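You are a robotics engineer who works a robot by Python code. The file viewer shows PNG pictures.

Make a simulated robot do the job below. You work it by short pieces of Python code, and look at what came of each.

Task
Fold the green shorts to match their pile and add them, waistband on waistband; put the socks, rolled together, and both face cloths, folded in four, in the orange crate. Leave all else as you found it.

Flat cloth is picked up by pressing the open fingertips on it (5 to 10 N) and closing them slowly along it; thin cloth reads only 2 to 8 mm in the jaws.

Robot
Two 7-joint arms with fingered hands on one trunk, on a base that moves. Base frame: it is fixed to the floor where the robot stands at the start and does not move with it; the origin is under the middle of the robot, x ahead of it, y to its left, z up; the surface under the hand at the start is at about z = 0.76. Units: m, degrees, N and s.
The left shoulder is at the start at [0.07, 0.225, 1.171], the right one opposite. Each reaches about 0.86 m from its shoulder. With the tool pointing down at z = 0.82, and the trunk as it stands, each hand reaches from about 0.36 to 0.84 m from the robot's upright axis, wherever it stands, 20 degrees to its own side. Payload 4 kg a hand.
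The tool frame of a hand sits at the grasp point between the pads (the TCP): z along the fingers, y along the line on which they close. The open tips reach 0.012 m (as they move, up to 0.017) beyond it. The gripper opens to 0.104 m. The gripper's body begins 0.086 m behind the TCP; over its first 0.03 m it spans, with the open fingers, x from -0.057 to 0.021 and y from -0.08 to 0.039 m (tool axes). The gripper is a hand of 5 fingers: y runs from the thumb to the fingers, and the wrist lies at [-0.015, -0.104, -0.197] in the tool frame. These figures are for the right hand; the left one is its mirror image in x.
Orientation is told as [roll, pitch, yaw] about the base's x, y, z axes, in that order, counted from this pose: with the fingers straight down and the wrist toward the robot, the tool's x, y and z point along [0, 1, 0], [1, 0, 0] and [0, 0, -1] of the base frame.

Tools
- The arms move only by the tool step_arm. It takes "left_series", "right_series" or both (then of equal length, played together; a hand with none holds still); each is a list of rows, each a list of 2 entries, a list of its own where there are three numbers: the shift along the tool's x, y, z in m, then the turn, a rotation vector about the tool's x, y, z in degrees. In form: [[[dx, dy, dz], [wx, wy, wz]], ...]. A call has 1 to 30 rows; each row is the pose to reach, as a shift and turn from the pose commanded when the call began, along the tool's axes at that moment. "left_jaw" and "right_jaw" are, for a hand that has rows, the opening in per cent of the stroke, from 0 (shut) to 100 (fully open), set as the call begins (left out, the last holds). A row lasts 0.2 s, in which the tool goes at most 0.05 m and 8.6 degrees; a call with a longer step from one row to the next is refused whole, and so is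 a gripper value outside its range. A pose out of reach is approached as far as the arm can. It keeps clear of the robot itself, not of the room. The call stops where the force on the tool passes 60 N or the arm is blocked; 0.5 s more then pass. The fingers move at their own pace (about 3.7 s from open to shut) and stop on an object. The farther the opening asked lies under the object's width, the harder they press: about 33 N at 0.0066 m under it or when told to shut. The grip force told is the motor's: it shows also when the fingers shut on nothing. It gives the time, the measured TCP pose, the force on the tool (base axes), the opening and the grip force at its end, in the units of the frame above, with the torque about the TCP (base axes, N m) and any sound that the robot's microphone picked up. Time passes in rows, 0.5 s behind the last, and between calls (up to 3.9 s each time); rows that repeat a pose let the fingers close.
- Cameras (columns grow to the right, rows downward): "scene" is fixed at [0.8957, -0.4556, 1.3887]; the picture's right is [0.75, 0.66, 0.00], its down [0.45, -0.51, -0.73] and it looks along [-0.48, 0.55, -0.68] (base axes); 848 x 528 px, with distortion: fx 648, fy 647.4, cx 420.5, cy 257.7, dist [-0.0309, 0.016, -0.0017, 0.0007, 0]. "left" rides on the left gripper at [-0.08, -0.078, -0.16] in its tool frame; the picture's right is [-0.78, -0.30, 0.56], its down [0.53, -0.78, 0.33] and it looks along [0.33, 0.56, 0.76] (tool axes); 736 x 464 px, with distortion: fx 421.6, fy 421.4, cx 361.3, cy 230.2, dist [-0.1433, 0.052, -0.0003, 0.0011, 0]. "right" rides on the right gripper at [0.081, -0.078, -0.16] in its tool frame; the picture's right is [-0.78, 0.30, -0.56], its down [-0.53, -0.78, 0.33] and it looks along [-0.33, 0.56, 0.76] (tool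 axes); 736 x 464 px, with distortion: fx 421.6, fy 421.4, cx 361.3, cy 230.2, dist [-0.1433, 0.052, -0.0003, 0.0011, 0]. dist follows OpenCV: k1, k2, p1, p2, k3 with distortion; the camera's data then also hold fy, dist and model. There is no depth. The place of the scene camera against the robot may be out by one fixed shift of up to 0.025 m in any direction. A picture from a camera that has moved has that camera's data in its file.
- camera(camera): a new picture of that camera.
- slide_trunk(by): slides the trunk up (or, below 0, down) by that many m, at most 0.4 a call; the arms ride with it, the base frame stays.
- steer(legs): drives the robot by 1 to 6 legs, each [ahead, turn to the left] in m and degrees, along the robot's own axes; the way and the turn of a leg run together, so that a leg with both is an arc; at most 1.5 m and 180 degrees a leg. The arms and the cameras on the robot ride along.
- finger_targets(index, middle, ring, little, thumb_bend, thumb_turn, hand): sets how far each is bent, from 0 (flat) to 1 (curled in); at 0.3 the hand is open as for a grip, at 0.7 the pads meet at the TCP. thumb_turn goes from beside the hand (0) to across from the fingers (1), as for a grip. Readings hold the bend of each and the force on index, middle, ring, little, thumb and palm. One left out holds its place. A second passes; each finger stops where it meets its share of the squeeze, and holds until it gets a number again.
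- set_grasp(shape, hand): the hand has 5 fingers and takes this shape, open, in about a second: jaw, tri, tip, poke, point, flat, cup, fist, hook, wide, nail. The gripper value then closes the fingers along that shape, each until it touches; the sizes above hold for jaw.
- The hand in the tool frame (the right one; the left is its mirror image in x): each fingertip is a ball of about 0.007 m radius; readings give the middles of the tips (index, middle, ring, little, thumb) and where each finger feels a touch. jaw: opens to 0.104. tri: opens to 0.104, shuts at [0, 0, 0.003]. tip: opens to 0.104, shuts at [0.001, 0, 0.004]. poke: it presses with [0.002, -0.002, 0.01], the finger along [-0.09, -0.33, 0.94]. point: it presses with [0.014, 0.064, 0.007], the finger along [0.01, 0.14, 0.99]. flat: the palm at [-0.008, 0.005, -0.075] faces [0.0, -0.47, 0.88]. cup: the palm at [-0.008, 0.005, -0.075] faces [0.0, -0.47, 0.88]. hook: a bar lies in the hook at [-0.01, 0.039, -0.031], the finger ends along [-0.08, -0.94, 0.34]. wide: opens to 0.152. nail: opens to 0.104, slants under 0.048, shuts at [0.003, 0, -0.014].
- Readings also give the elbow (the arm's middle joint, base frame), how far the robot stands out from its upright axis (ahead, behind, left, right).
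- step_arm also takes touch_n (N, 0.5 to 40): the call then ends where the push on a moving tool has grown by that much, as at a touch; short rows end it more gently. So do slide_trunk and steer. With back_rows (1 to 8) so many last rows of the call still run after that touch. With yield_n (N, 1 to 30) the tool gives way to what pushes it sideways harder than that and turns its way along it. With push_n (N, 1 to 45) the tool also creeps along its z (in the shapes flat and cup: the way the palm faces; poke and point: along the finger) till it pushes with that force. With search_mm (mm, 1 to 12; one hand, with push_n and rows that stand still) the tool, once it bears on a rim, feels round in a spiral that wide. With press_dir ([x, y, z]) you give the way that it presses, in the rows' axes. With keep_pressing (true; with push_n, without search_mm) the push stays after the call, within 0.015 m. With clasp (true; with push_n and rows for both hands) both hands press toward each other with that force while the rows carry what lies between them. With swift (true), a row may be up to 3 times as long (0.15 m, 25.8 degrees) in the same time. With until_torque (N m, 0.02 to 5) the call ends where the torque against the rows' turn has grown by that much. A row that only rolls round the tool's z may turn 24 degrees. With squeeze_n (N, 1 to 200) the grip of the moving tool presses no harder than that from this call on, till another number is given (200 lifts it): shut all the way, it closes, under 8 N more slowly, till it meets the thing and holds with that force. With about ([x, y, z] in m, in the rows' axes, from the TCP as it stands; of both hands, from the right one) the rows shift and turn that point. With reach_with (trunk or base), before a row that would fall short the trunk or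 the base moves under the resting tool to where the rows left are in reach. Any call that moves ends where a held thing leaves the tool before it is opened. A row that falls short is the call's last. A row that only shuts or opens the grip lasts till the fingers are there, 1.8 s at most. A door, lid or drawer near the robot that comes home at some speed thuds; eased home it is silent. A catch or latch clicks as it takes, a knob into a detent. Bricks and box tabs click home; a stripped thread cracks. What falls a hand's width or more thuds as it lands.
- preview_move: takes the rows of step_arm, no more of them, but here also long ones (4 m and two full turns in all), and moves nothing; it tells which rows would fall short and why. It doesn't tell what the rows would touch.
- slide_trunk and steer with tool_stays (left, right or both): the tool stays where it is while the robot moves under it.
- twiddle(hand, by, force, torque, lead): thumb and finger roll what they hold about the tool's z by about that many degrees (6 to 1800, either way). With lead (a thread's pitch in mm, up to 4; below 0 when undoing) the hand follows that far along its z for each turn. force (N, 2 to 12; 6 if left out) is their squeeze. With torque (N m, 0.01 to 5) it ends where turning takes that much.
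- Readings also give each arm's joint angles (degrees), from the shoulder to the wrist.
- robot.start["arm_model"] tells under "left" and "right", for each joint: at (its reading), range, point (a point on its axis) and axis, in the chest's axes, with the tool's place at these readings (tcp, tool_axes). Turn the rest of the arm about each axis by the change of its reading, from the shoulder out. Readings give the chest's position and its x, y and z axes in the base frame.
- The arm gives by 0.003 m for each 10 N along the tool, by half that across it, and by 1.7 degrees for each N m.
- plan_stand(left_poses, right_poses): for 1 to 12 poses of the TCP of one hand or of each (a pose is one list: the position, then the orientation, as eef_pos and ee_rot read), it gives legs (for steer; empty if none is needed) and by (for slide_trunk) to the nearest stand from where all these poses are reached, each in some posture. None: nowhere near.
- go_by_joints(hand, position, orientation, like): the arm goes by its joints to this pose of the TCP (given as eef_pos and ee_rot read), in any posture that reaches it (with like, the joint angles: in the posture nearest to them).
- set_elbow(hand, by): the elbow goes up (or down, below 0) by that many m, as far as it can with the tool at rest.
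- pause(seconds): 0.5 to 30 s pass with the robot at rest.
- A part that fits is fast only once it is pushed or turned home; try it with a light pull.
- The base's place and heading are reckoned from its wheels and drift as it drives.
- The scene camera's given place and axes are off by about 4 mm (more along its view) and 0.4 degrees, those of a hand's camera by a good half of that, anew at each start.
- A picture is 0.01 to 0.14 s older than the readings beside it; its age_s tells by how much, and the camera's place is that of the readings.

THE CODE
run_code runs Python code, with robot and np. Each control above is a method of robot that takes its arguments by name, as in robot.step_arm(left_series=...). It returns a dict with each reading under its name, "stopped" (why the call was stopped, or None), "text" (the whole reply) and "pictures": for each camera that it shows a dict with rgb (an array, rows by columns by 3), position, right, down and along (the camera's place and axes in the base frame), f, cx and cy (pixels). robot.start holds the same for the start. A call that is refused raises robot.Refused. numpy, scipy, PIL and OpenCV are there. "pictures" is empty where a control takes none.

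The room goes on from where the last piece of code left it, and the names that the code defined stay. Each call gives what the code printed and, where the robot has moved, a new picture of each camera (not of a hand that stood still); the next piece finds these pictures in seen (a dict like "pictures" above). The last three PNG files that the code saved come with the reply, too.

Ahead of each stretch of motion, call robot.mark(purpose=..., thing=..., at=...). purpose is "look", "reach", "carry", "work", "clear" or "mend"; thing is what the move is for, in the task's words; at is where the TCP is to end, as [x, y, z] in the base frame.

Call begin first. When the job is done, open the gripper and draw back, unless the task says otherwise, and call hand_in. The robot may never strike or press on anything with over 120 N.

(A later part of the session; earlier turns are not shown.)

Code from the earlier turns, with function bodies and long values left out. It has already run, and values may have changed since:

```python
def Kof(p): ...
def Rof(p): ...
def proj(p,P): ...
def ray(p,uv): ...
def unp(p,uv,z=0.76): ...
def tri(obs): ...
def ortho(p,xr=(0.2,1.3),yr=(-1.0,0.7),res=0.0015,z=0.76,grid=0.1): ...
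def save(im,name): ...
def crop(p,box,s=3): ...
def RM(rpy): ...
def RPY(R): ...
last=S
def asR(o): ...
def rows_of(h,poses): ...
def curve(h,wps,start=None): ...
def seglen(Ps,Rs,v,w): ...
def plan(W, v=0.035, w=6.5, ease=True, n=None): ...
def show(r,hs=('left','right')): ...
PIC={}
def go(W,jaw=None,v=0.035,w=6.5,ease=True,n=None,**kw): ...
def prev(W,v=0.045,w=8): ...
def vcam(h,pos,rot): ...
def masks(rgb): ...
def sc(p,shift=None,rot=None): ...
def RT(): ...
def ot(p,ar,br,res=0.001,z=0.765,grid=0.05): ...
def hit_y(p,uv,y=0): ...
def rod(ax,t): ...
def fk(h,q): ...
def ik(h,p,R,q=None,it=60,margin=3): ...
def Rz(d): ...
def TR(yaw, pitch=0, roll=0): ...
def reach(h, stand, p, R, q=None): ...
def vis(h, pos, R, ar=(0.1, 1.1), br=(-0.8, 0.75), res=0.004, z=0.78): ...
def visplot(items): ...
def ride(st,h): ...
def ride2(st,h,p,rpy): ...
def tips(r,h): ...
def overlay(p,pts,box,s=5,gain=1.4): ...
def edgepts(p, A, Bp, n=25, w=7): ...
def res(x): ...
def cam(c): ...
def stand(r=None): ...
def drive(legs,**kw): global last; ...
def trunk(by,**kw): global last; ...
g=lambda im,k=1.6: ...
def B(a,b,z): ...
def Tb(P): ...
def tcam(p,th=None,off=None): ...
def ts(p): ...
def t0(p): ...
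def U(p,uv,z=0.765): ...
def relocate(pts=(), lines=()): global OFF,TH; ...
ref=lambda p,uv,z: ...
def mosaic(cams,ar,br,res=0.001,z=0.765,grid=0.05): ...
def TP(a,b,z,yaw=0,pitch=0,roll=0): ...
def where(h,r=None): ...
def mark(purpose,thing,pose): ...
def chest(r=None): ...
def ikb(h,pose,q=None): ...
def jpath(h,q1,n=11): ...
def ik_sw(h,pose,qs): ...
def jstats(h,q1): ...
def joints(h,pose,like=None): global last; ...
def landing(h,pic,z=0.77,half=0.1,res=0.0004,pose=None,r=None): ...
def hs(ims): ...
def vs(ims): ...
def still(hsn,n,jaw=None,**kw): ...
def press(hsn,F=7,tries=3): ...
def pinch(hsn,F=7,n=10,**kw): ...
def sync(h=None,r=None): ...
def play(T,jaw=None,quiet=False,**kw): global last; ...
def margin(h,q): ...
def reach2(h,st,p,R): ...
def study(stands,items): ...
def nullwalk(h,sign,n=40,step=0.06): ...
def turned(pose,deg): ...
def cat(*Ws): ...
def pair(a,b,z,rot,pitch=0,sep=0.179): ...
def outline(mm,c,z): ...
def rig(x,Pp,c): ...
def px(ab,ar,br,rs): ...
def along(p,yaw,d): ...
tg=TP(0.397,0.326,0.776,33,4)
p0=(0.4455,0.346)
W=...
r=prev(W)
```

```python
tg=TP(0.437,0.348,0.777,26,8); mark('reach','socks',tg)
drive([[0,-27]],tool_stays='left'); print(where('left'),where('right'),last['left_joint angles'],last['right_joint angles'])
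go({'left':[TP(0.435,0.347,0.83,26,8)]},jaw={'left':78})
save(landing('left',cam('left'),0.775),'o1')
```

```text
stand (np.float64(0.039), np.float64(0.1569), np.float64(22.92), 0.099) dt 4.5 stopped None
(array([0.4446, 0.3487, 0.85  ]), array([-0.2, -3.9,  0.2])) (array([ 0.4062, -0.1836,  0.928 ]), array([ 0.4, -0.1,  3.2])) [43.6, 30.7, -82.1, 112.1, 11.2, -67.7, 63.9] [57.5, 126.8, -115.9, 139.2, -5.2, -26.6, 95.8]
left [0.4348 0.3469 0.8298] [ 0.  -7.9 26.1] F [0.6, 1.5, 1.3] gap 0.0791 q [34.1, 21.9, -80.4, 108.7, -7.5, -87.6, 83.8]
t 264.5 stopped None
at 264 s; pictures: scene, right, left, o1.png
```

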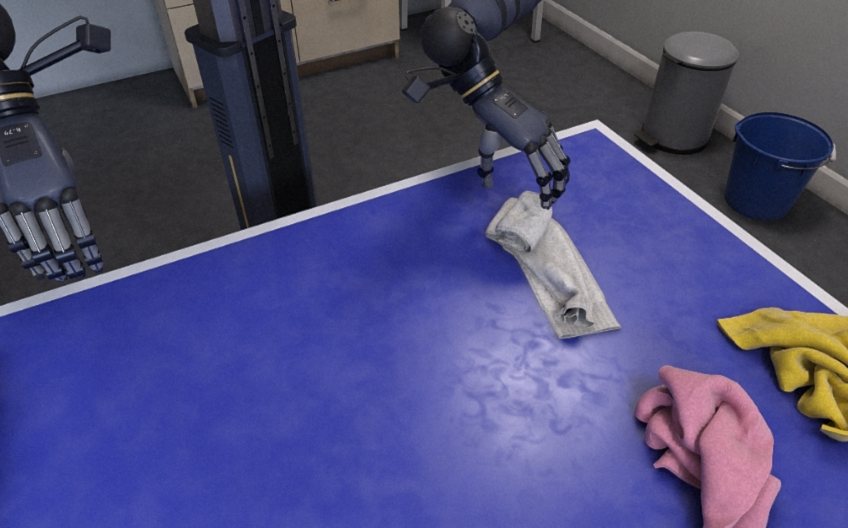

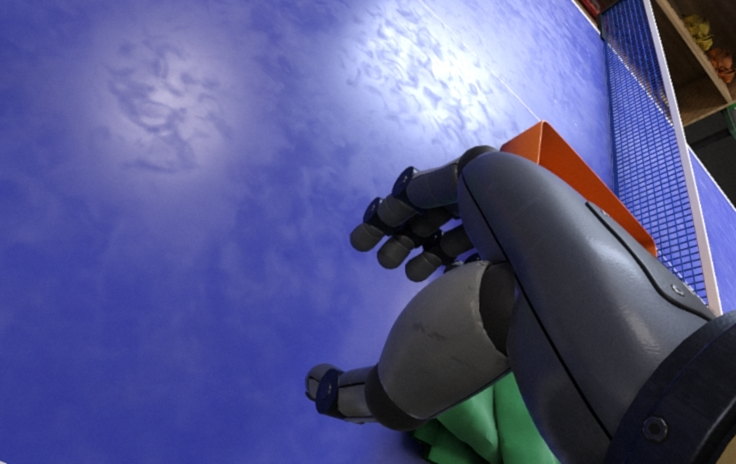

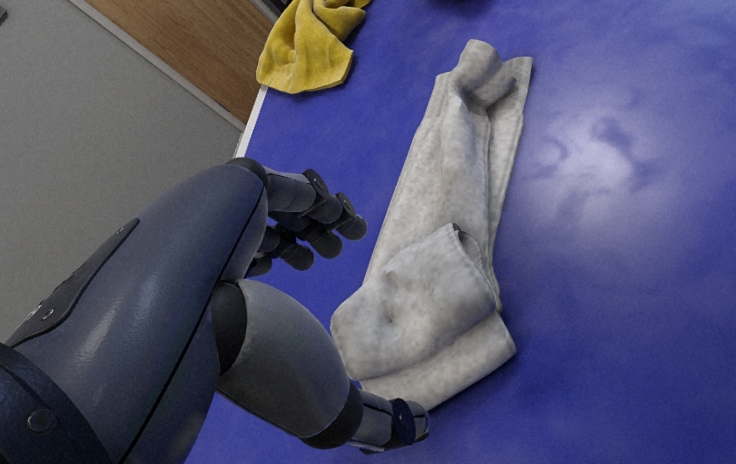

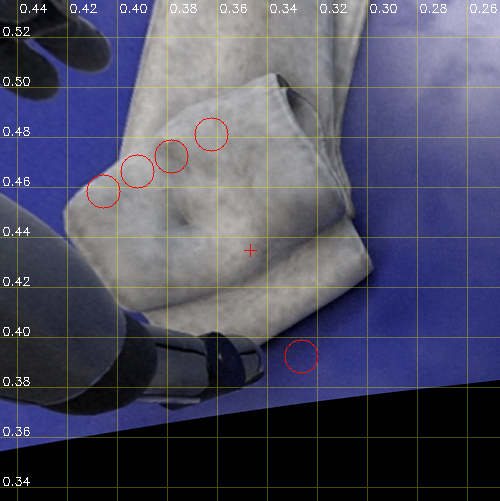

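```python
go({'left':[TP(0.437,0.349,0.779,28,7)]},n=4)
if press(['left'],6):
    pinch(['left'],6,n=8)
    save(g(crop(cam('scene'),(420,150,660,370),4),1.1),'c2')
    save(g(ot(cam('left'),(0.35,0.66),(0.2,0.45),0.0004,0.775),1.1),'o1')
```

```text
left [0.4369 0.3492 0.779 ] [ 0.1 -7.2 27.9] F [0.4, 1.7, 1.2] gap 0.0791 q [31.7, 20.3, -81.8, 100.1, -10.0, -82.0, 87.8]
t 265.7 stopped None
press [6.5] [0.7771]
left [0.4386 0.35   0.7754] [ 0.1 -7.4 28. ] F [-1.5, 2.0, 6.1] gap 0.0 q [31.5, 20.1, -81.7, 99.0, -10.4, -81.2, 87.9]
t 272.2 stopped None
left (array([0.4386, 0.35  , 0.7754]), array([ 0.1, -7.4, 28. ])) [[-0.0062, 0.0038, 0.0049], [0.0114, 0.0035, 0.0048], [0.0278, 0.0021, 0.0017], [0.0428, 0.0015, -0.012], [0.0007, -0.0179, 0.003]]
at 273 s; pictures: scene, left, c2.png, o1.png
```

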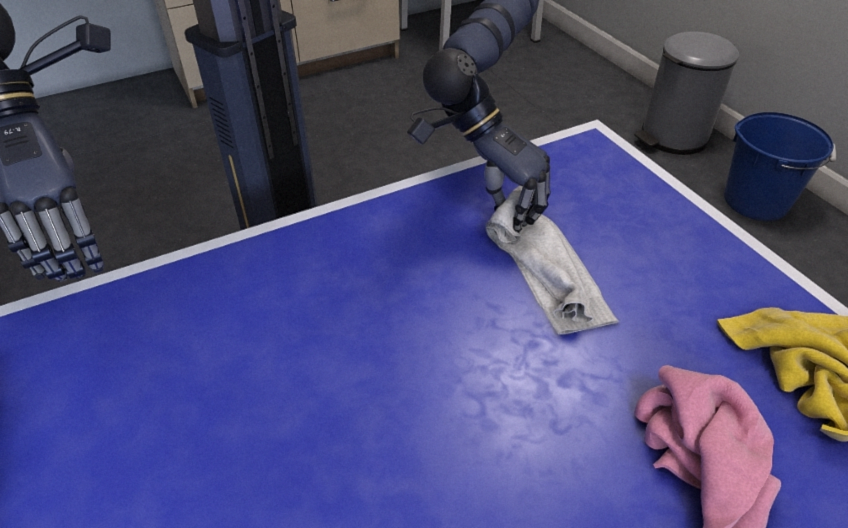

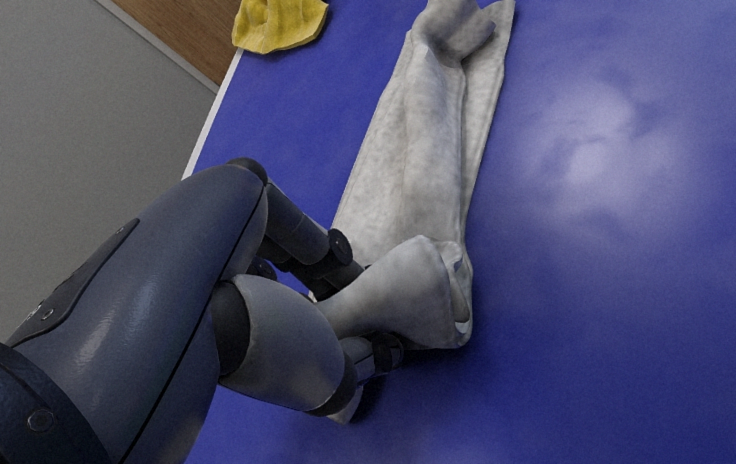

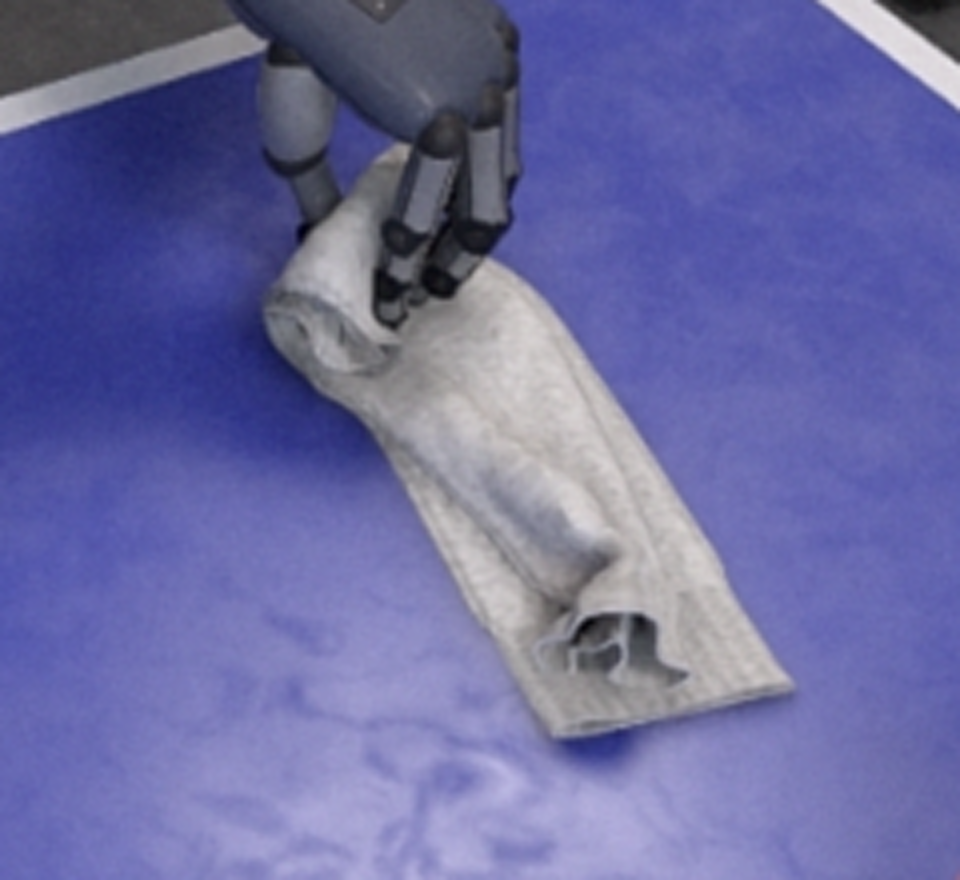

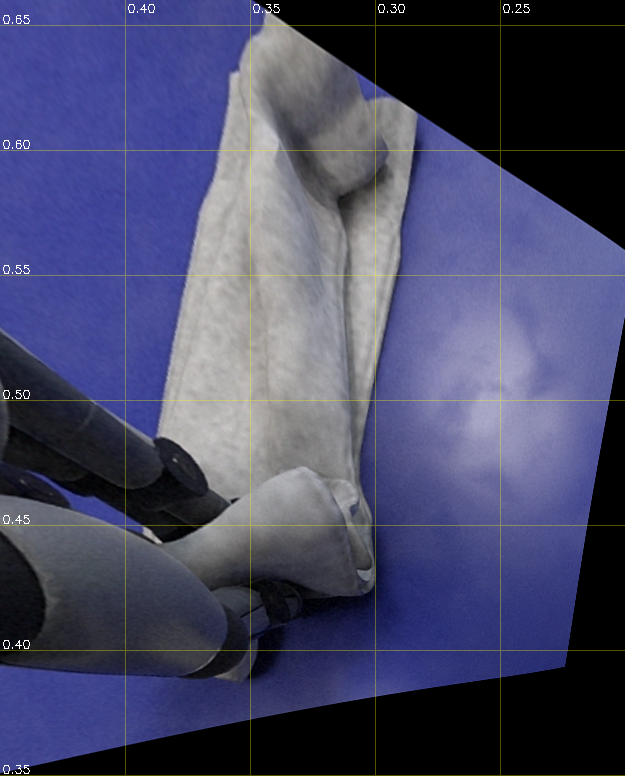

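```python
W={'left':[TP(0.452,0.352,0.805,15,-8),TP(0.478,0.348,0.814,-3,-25),TP(0.497,0.343,0.804,-17,-38)]}
mark('work','socks',W['left'][-1])
r=prev(W)
if 'fall short' not in r['text']:
    go(W,v=0.012,w=6,ease=False)
    save(g(crop(cam('scene'),(440,150,680,370),4),1.1),'c2')
    save(g(ot(cam('left'),(0.38,0.68),(0.2,0.45),0.0004,0.775),1.1),'o1')
```

```text
every row is in reach
left fingertips at the last pose, as now bent (base frame): [[0.59, 0.14, 0.797], [0.601, 0.154, 0.797], [0.613, 0.167, 0.801], [0.628, 0.174, 0.811], [0.582, 0.157, 0.812]]
left [0.4962 0.3428 0.8036] [ -0.1  38.  -17.1] F [0.5, -0.5, 1.6] gap 0.0 q [55.9, 1.3, -77.7, 56.3, 55.8, -80.9, 14.3]
t 275.6 stopped None
at 278 s; pictures: scene, left, c2.png, o1.png
```

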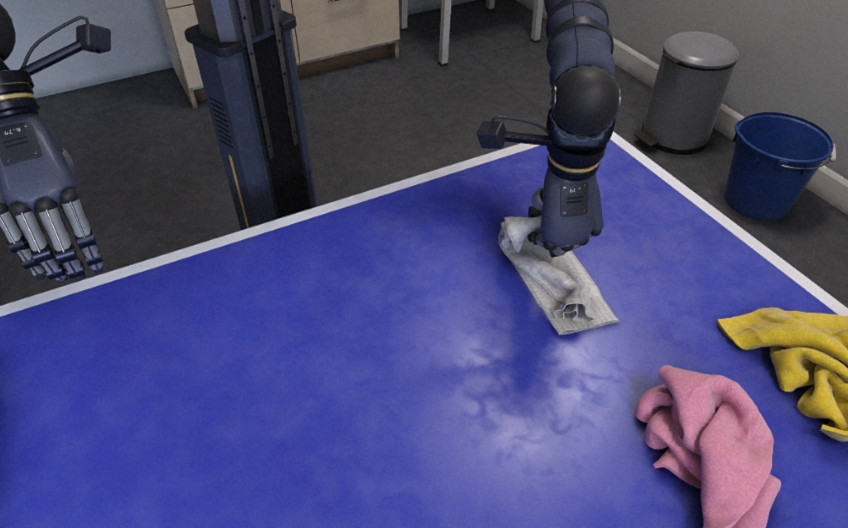

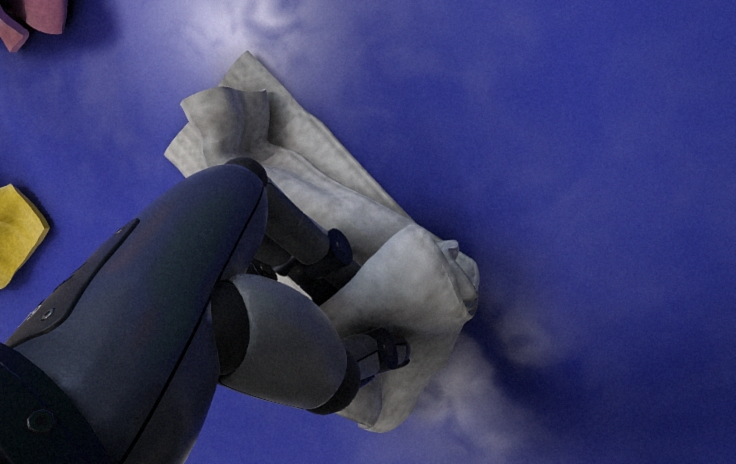

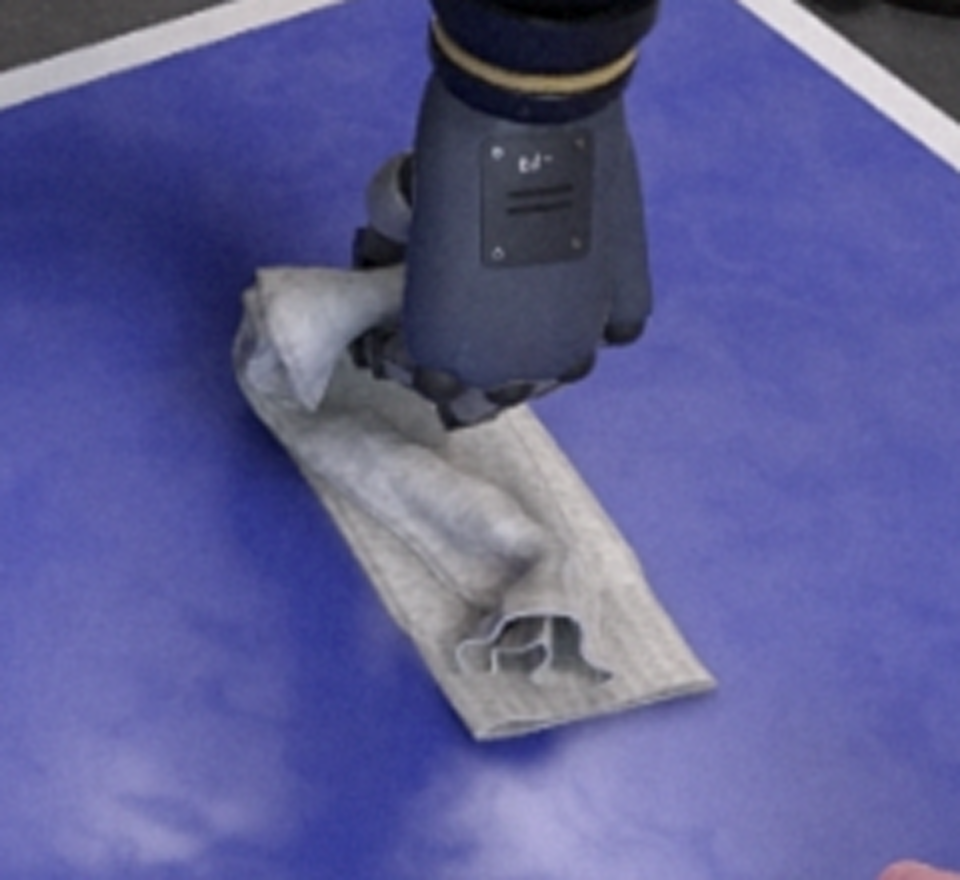

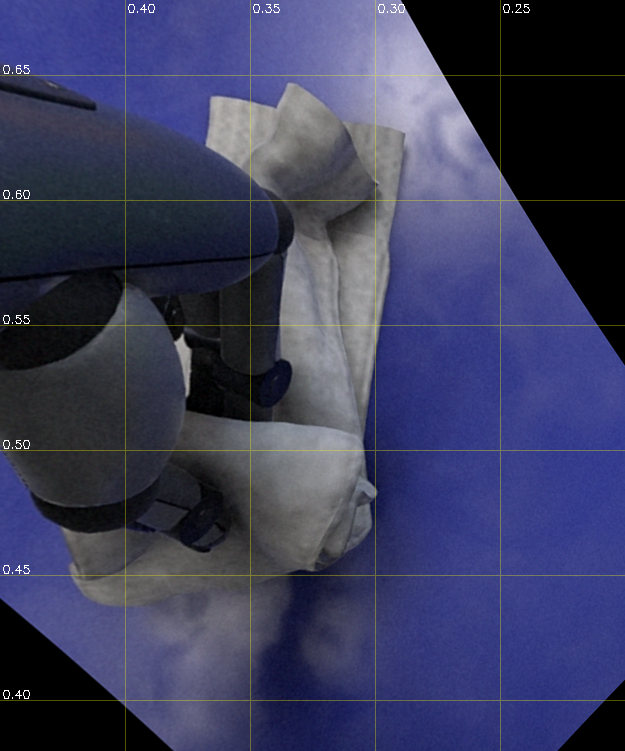

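```python
p0=(0.4962,0.3428)
play(plan({'left':[TP(*along(p0,-13,0.012),0.811,-16,-30),TP(*along(p0,-13,0.026),0.816,-14,-10)]},n=8,ease=False),jaw={'left':52},quiet=True)
W={'left':[TP(*along(p0,-13,0.05),0.819,-13,5),TP(*along(p0,-13,0.085),0.819,-13,14),TP(*along(p0,-13,0.078),0.853,-13,10),TP(*along(p0,-13,0.005),0.858,-10,6)]}
r=prev(W)
if 'fall short' not in r['text']:
    go(W,v=0.016,w=5)
    save(g(crop(cam('scene'),(440,150,680,370),4),1.1),'c2')
    save(hs([g(ot(cam('left'),(0.38,0.70),(0.2,0.45),0.0005,0.78),1.1),g(ot(ts(PIC['scene']),(0.38,0.70),(0.2,0.45),0.0005,0.78),1.1)]),'o1')
```

```text
every row is in reach
left fingertips at the last pose, as now bent (base frame): [[0.626, 0.119, 0.857], [0.635, 0.134, 0.858], [0.643, 0.148, 0.861], [0.65, 0.161, 0.873], [0.57, 0.161, 0.851]]
left [0.502  0.3417 0.8579] [  0.1  -6.3 -10.5] F [0.8, 0.7, -0.2] gap 0.0543 q [41.6, 25.8, -72.4, 102.0, 19.2, -57.7, 42.8]
t 284.5 stopped None
at 284 s; pictures: scene, left, c2.png, o1.png
```

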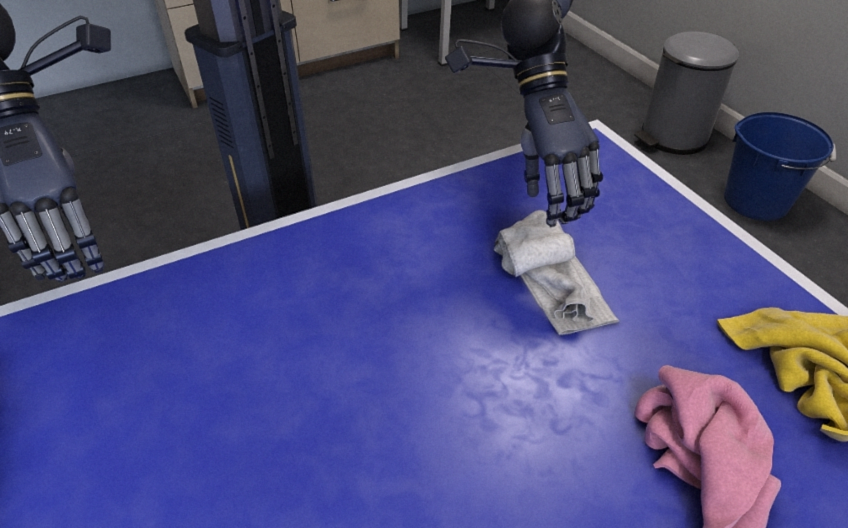

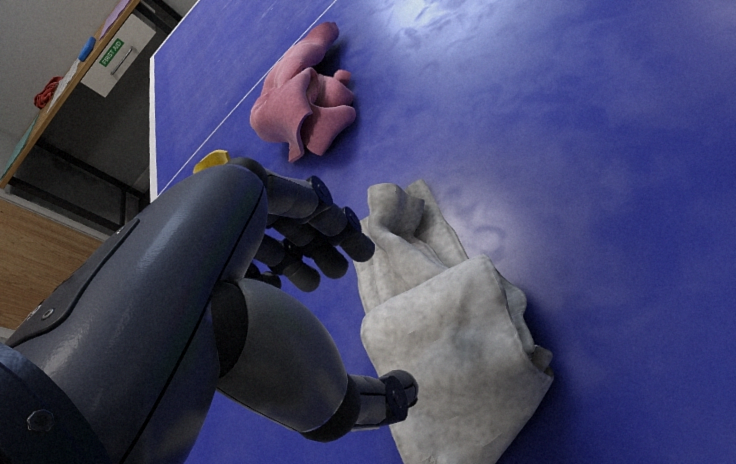

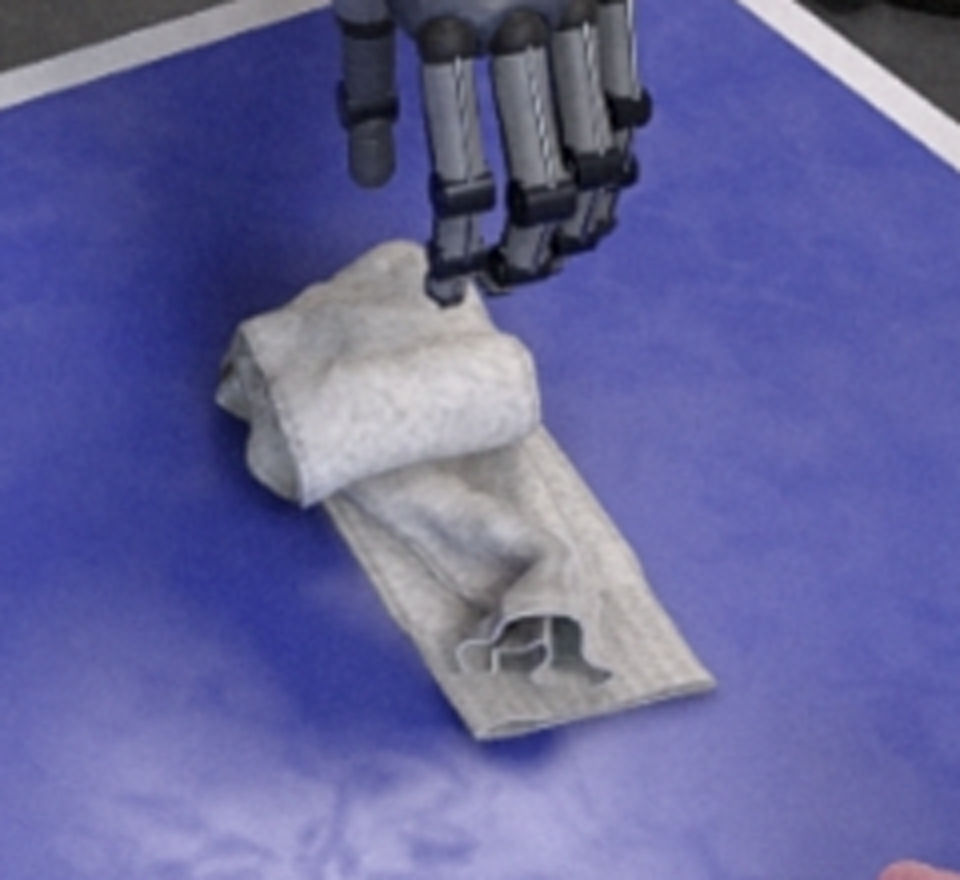

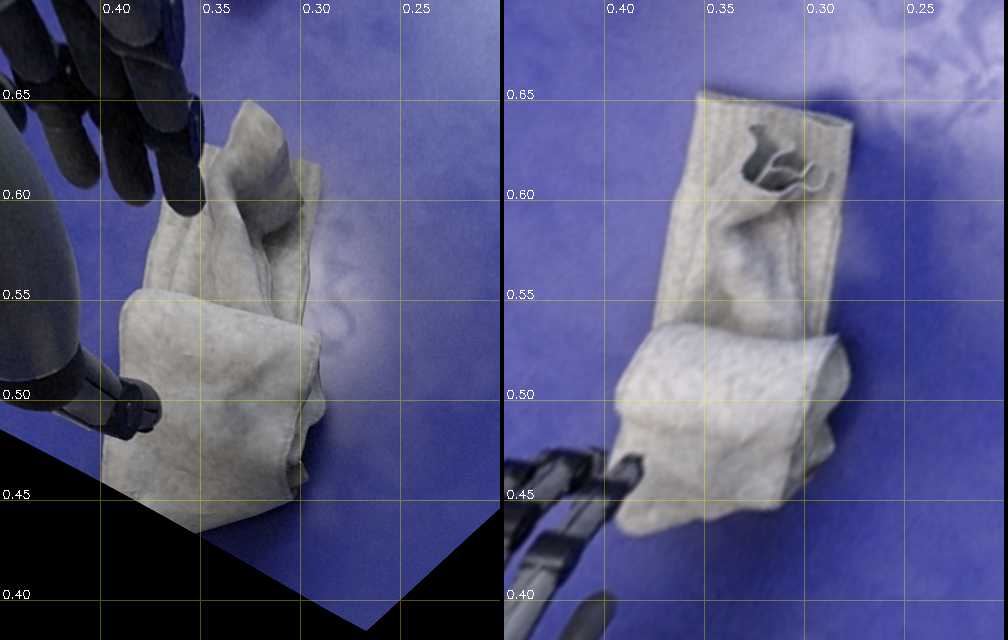

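```python
tg=TP(0.476,0.343,0.779,-5,7); mark('reach','socks',tg)
go({'left':[TP(0.478,0.343,0.835,-6,7),tg]},jaw={'left':84},n=7,ease=False)
if press(['left'],6):
    pinch(['left'],6,n=9)
    save(g(crop(cam('scene'),(440,150,680,370),4),1.1),'c2')
    save(g(ot(cam('left'),(0.38,0.68),(0.2,0.45),0.0004,0.775),1.1),'o1')
```

```text
left [0.4748 0.3428 0.7787] [ 0.  -6.7 -4.6] F [0.5, 0.9, 2.2] gap 0.0869 q [31.6, 24.7, -73.2, 96.2, 4.3, -52.2, 51.8]
t 286.6 stopped None
press [4.9] [0.7769]
left [0.4761 0.3412 0.7812] [-0.1 -7.1 -4.9] F [-0.7, 0.3, 6.0] gap 0.0078 q [31.7, 24.6, -73.1, 96.3, 4.3, -52.0, 51.6]
t 294.4 stopped None
left (array([0.4761, 0.3412, 0.7812]), array([-0.1, -7.1, -4.9])) [[-0.005, 0.0132, 0.0049], [0.0112, 0.0127, 0.0032], [0.0276, 0.0092, 0.0016], [0.0422, 0.0079, -0.0121], [-0.0013, -0.0109, 0.0022]]
at 295 s; pictures: scene, left, c2.png, o1.png
```

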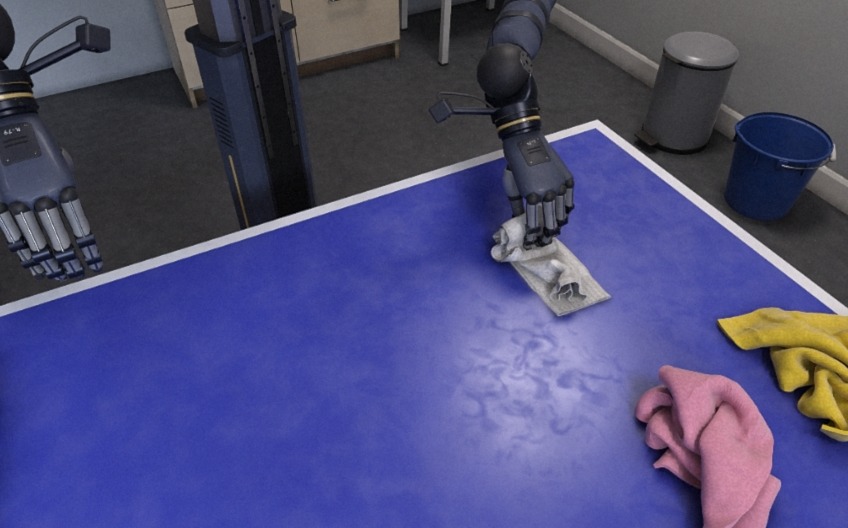

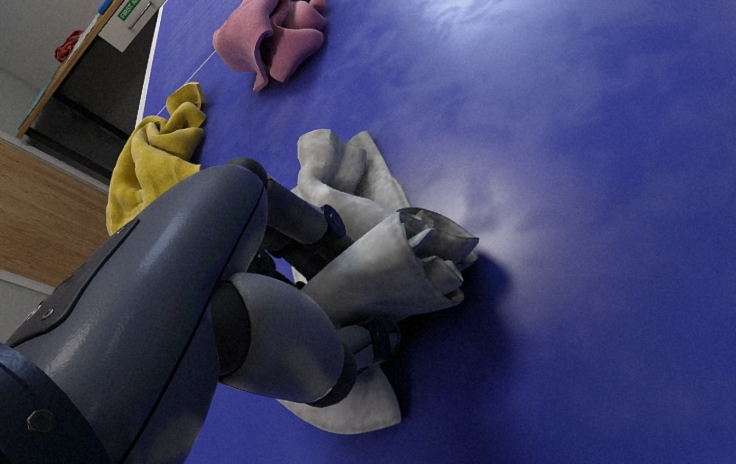

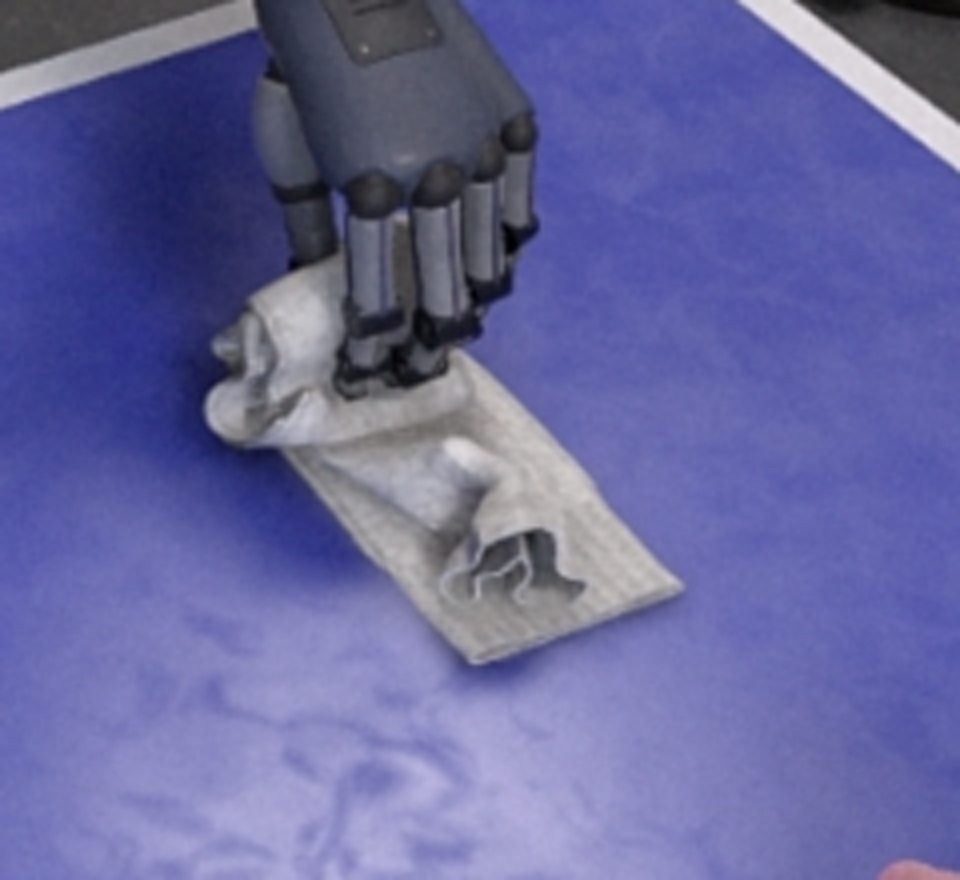

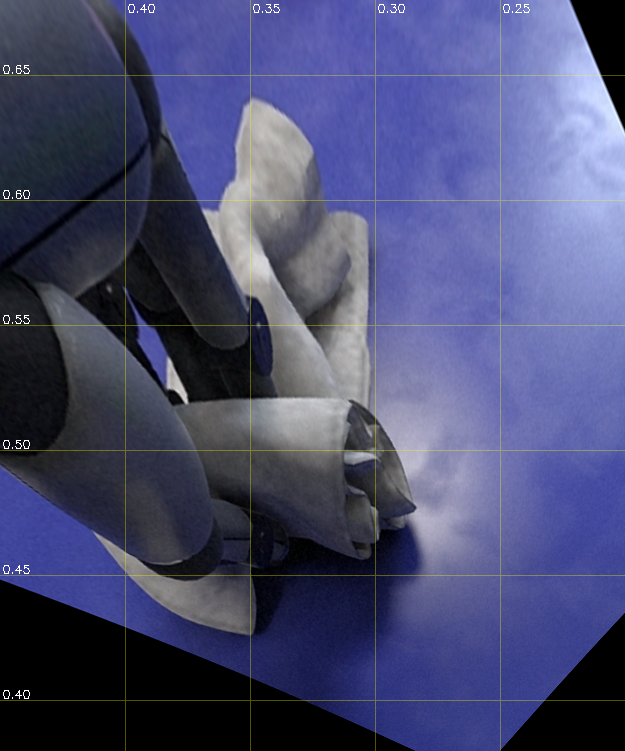

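```python
W={'left':[TP(0.492,0.341,0.812,-4,-6),TP(0.520,0.339,0.822,-3,-20),TP(0.543,0.337,0.810,-2,-31)]}
mark('work','socks',W['left'][-1])
print(ikb('left',W['left'][-1],last['left_joint angles']))
r=prev(W)
if 'fall short' not in r['text']:
    go(W,v=0.012,w=6,ease=False)
    save(g(crop(cam('scene'),(440,150,680,370),4),1.1),'c2')
    save(g(ot(cam('left'),(0.42,0.70),(0.2,0.45),0.0004,0.775),1.1),'o1')
```

```text
(array([ 57.3,  -1.1, -75.5,  50.8,  52.8, -74.8,  26.3]), np.float64(0.0), array([0.279, 0.478, 1.097]))
every row is in reach
left fingertips at the last pose, as now bent (base frame): [[0.643, 0.117, 0.797], [0.649, 0.133, 0.799], [0.652, 0.149, 0.803], [0.664, 0.159, 0.815], [0.626, 0.129, 0.812]]
left [0.5432 0.3387 0.8087] [ 0.2 31.2 -1.8] F [0.2, -0.4, 1.3] gap 0.0041 q [55.4, -1.6, -71.2, 50.8, 48.8, -76.6, 25.0]
t 297.1 stopped None
at 299 s; pictures: scene, left, c2.png, o1.png
```

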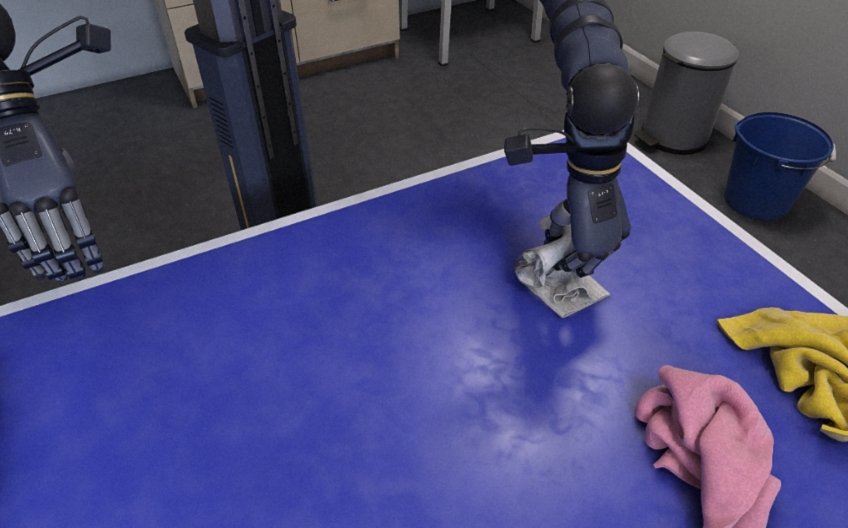

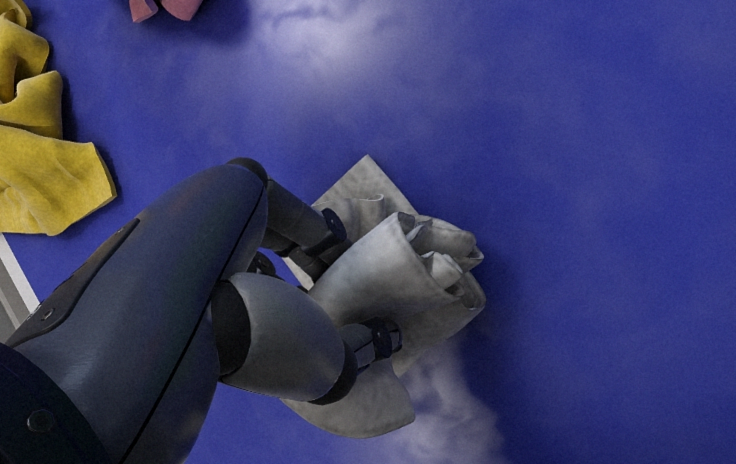

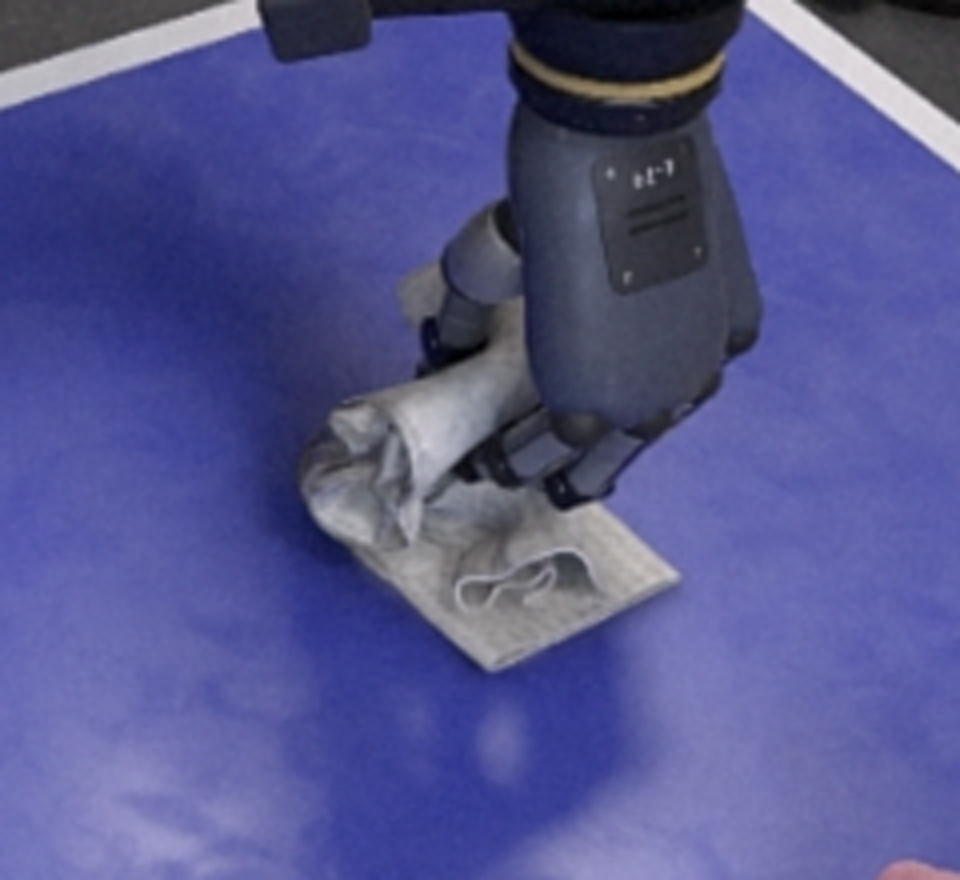

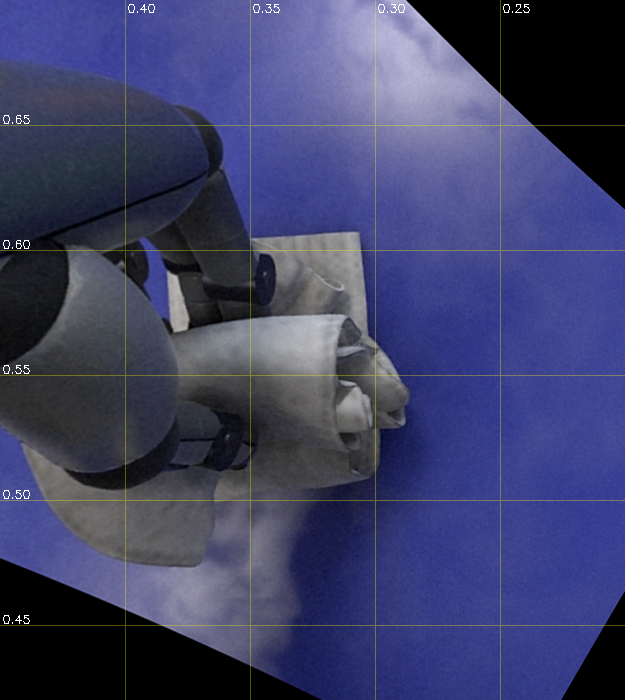

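```python
p0=(0.5432,0.3387)
play(plan({'left':[TP(*along(p0,2,0.012),0.817,-1,-24),TP(*along(p0,3,0.028),0.823,0,-6)]},n=8,ease=False),jaw={'left':58},quiet=True)
W={'left':[TP(*along(p0,6,0.055),0.826,0,8),TP(*along(p0,6,0.095),0.826,0,18),TP(*along(p0,6,0.085),0.865,0,12),TP(*along(p0,2,0.02),0.87,0,6)]}
r=prev(W)
if 'fall short' not in r['text']:
    go(W,v=0.016,w=5)
    save(g(crop(cam('scene'),(470,170,690,370),4),1.1),'c2')
    save(hs([g(ot(cam('left'),(0.42,0.72),(0.22,0.47),0.0005,0.785),1.1),g(ot(ts(PIC['scene']),(0.42,0.72),(0.22,0.47),0.0005,0.785),1.1)]),'o1')
```

```text
every row is in reach
left fingertips at the last pose, as now bent (base frame): [[0.688, 0.099, 0.87], [0.695, 0.114, 0.87], [0.701, 0.13, 0.874], [0.707, 0.143, 0.886], [0.621, 0.132, 0.863]]
left [0.5634 0.3393 0.87  ] [-0.2 -6.   0.1] F [0.5, 1.0, 1.4] gap 0.0599 q [46.9, 16.6, -72.0, 90.5, 17.4, -62.3, 50.7]
t 305.8 stopped None
at 306 s; pictures: scene, left, c2.png, o1.png
```

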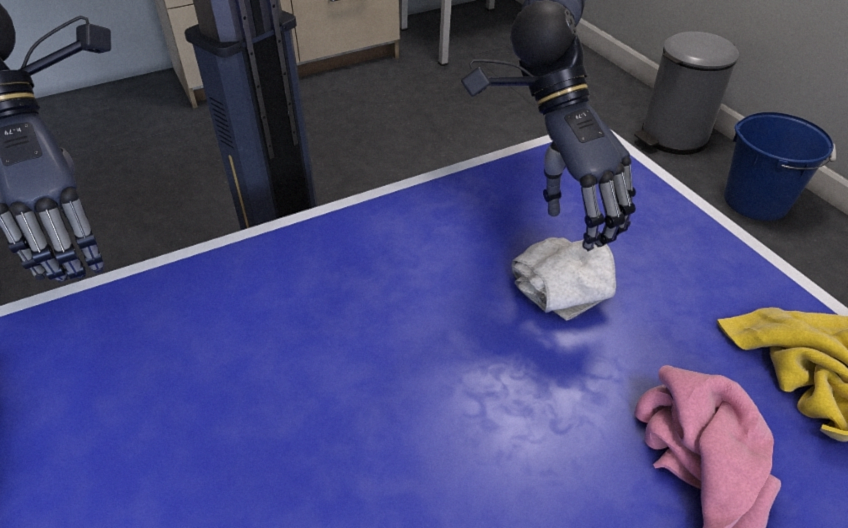

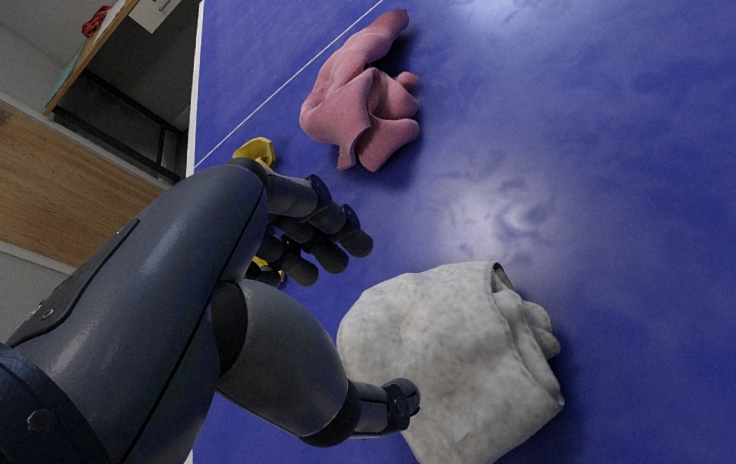

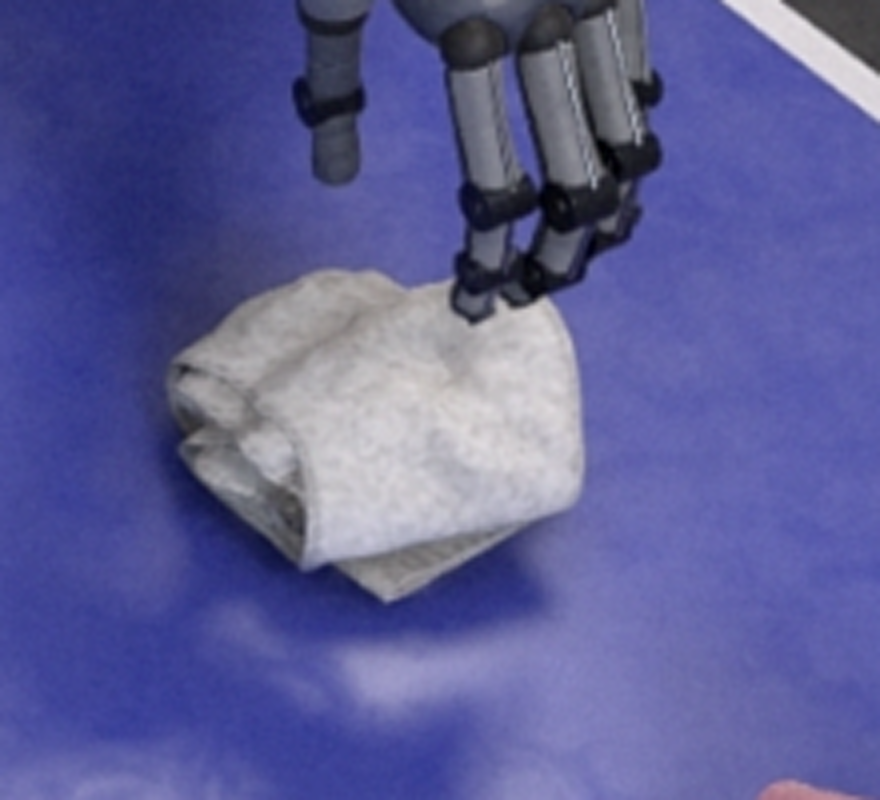

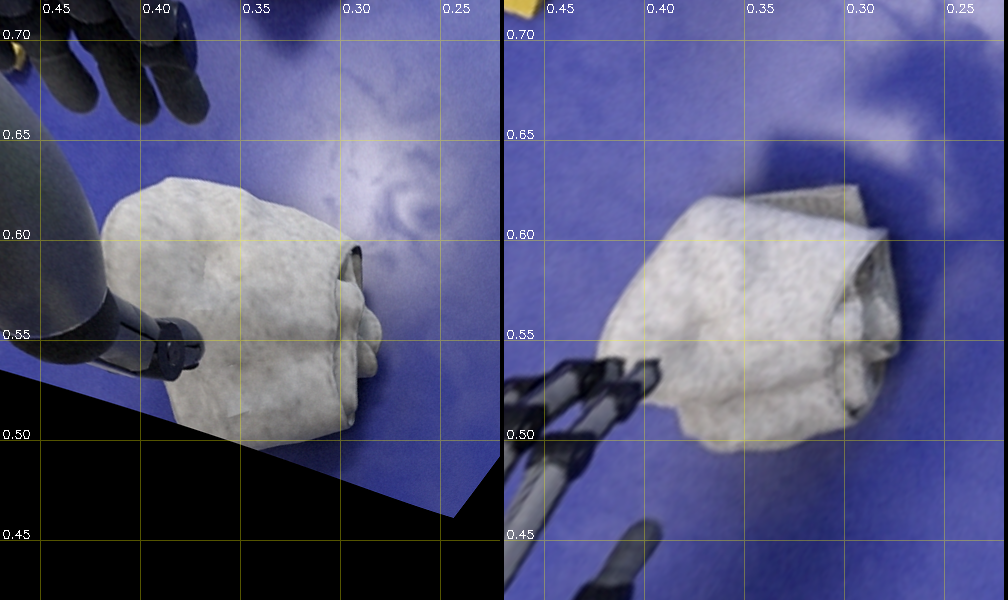

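```python
def grasp(h,shape):
    global last
    last=robot.set_grasp(shape=shape,hand=h); print(last[h+'_shape'],last[h+'_finger_gap'],last[h+'_fingertips']); return last
tg=TP(0.556,0.338,0.765,-5,2); mark('reach','socks',tg)
grasp('left','wide')
go({'left':[TP(0.556,0.338,0.80,-5,2)]},jaw={'left':88},n=5)
print(last['left_fingertips'])
save(landing('left',cam('left'),0.78,half=0.12),'o1')
```

```text
wide 0.1504 [[-0.0062, 0.0824, -0.0145], [0.0116, 0.0824, -0.0124], [0.027, 0.0789, -0.0126], [0.0446, 0.0733, -0.0334], [-0.0003, -0.0819, -0.0142]]
left [0.5553 0.3378 0.7994] [ 0.1 -2.  -5.1] F [-0.9, 2.6, 1.2] gap 0.1339 q [45.0, 15.0, -75.9, 80.3, 20.7, -52.5, 44.9]
t 308.1 stopped None
[[-0.0058, 0.0728, -0.0065], [0.0109, 0.0737, -0.0045], [0.0264, 0.0751, -0.0091], [0.0425, 0.069, -0.0274], [-0.0006, -0.0743, -0.0069]]
at 308 s; pictures: scene, left, o1.png
```

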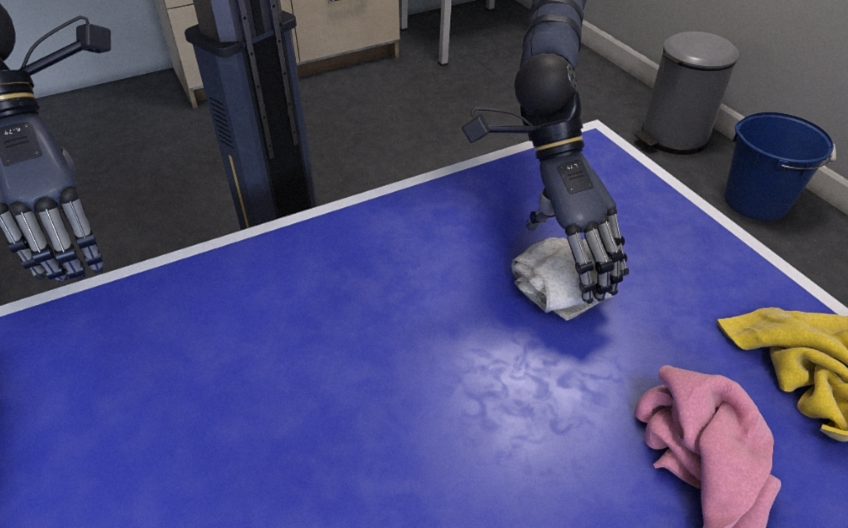

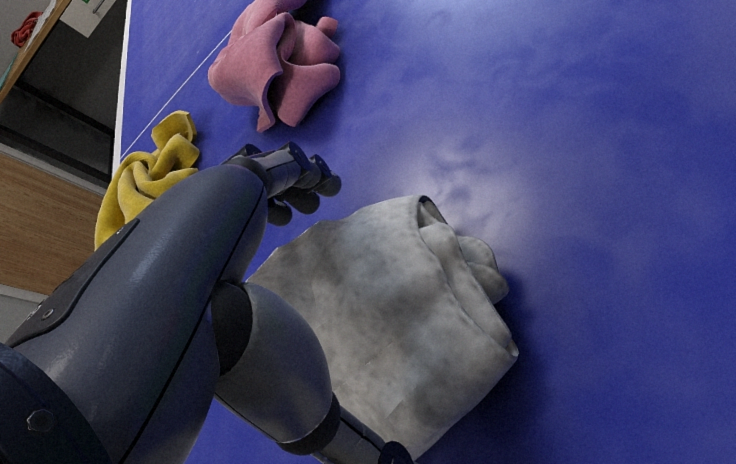

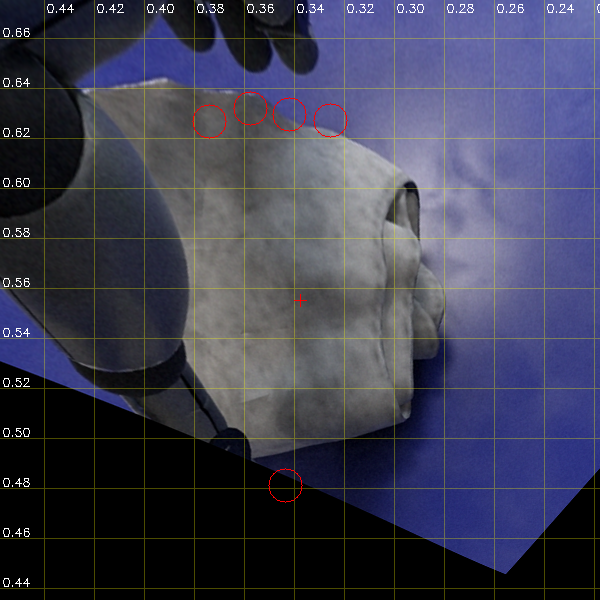

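```python
go({'left':[TP(0.556,0.338,0.766,-5,1)]},n=4)
if press(['left'],6):
    pinch(['left'],6,n=10)
    Q=cam('scene'); QL=cam('left')
    mark('carry','socks',TP(0.745,-0.63,0.80))
    go({'left':[TP(0.556,0.335,0.86,-12,2)]},n=5)
    save(hs([g(crop(Q,(470,170,690,370),3),1.1),g(crop(cam('scene'),(470,150,690,350),3),1.1)]),'c2')
    save(hs([g(crop(QL,(250,150,560,460),2),1.1),g(crop(cam('left'),(250,150,560,460),2),1.1)]),'c1')
```

```text
left [0.556  0.3385 0.7664] [ 0.  -0.8 -5.1] F [0.0, 1.1, 2.3] gap 0.1339 q [43.5, 12.8, -76.4, 73.7, 20.5, -48.4, 43.7]
t 309.2 stopped None
press [2.7] [0.7609]
press [6.9] [0.7601]
left [0.5584 0.3385 0.7735] [-0.1 -1.3 -5. ] F [0.8, 1.6, 8.3] gap 0.0146 q [43.6, 13.0, -75.7, 74.5, 20.5, -48.9, 43.5]
t 319.2 stopped None
left (array([0.5584, 0.3385, 0.7735]), array([-0.1, -1.3, -5. ])) [[-0.0073, 0.0076, 0.0059], [0.0111, 0.0154, 0.0009], [0.0285, 0.0098, 0.0013], [0.0428, 0.0518, -0.016], [0.0, -0.0104, -0.0002]]
left [0.5546 0.3342 0.8604] [  0.   -1.5 -12. ] F [0.5, 1.9, -0.7] gap 0.01 q [50.4, 17.9, -74.8, 87.9, 30.7, -56.9, 36.8]
t 321.2 stopped None
at 323 s; pictures: scene, left, c2.png, c1.png
```

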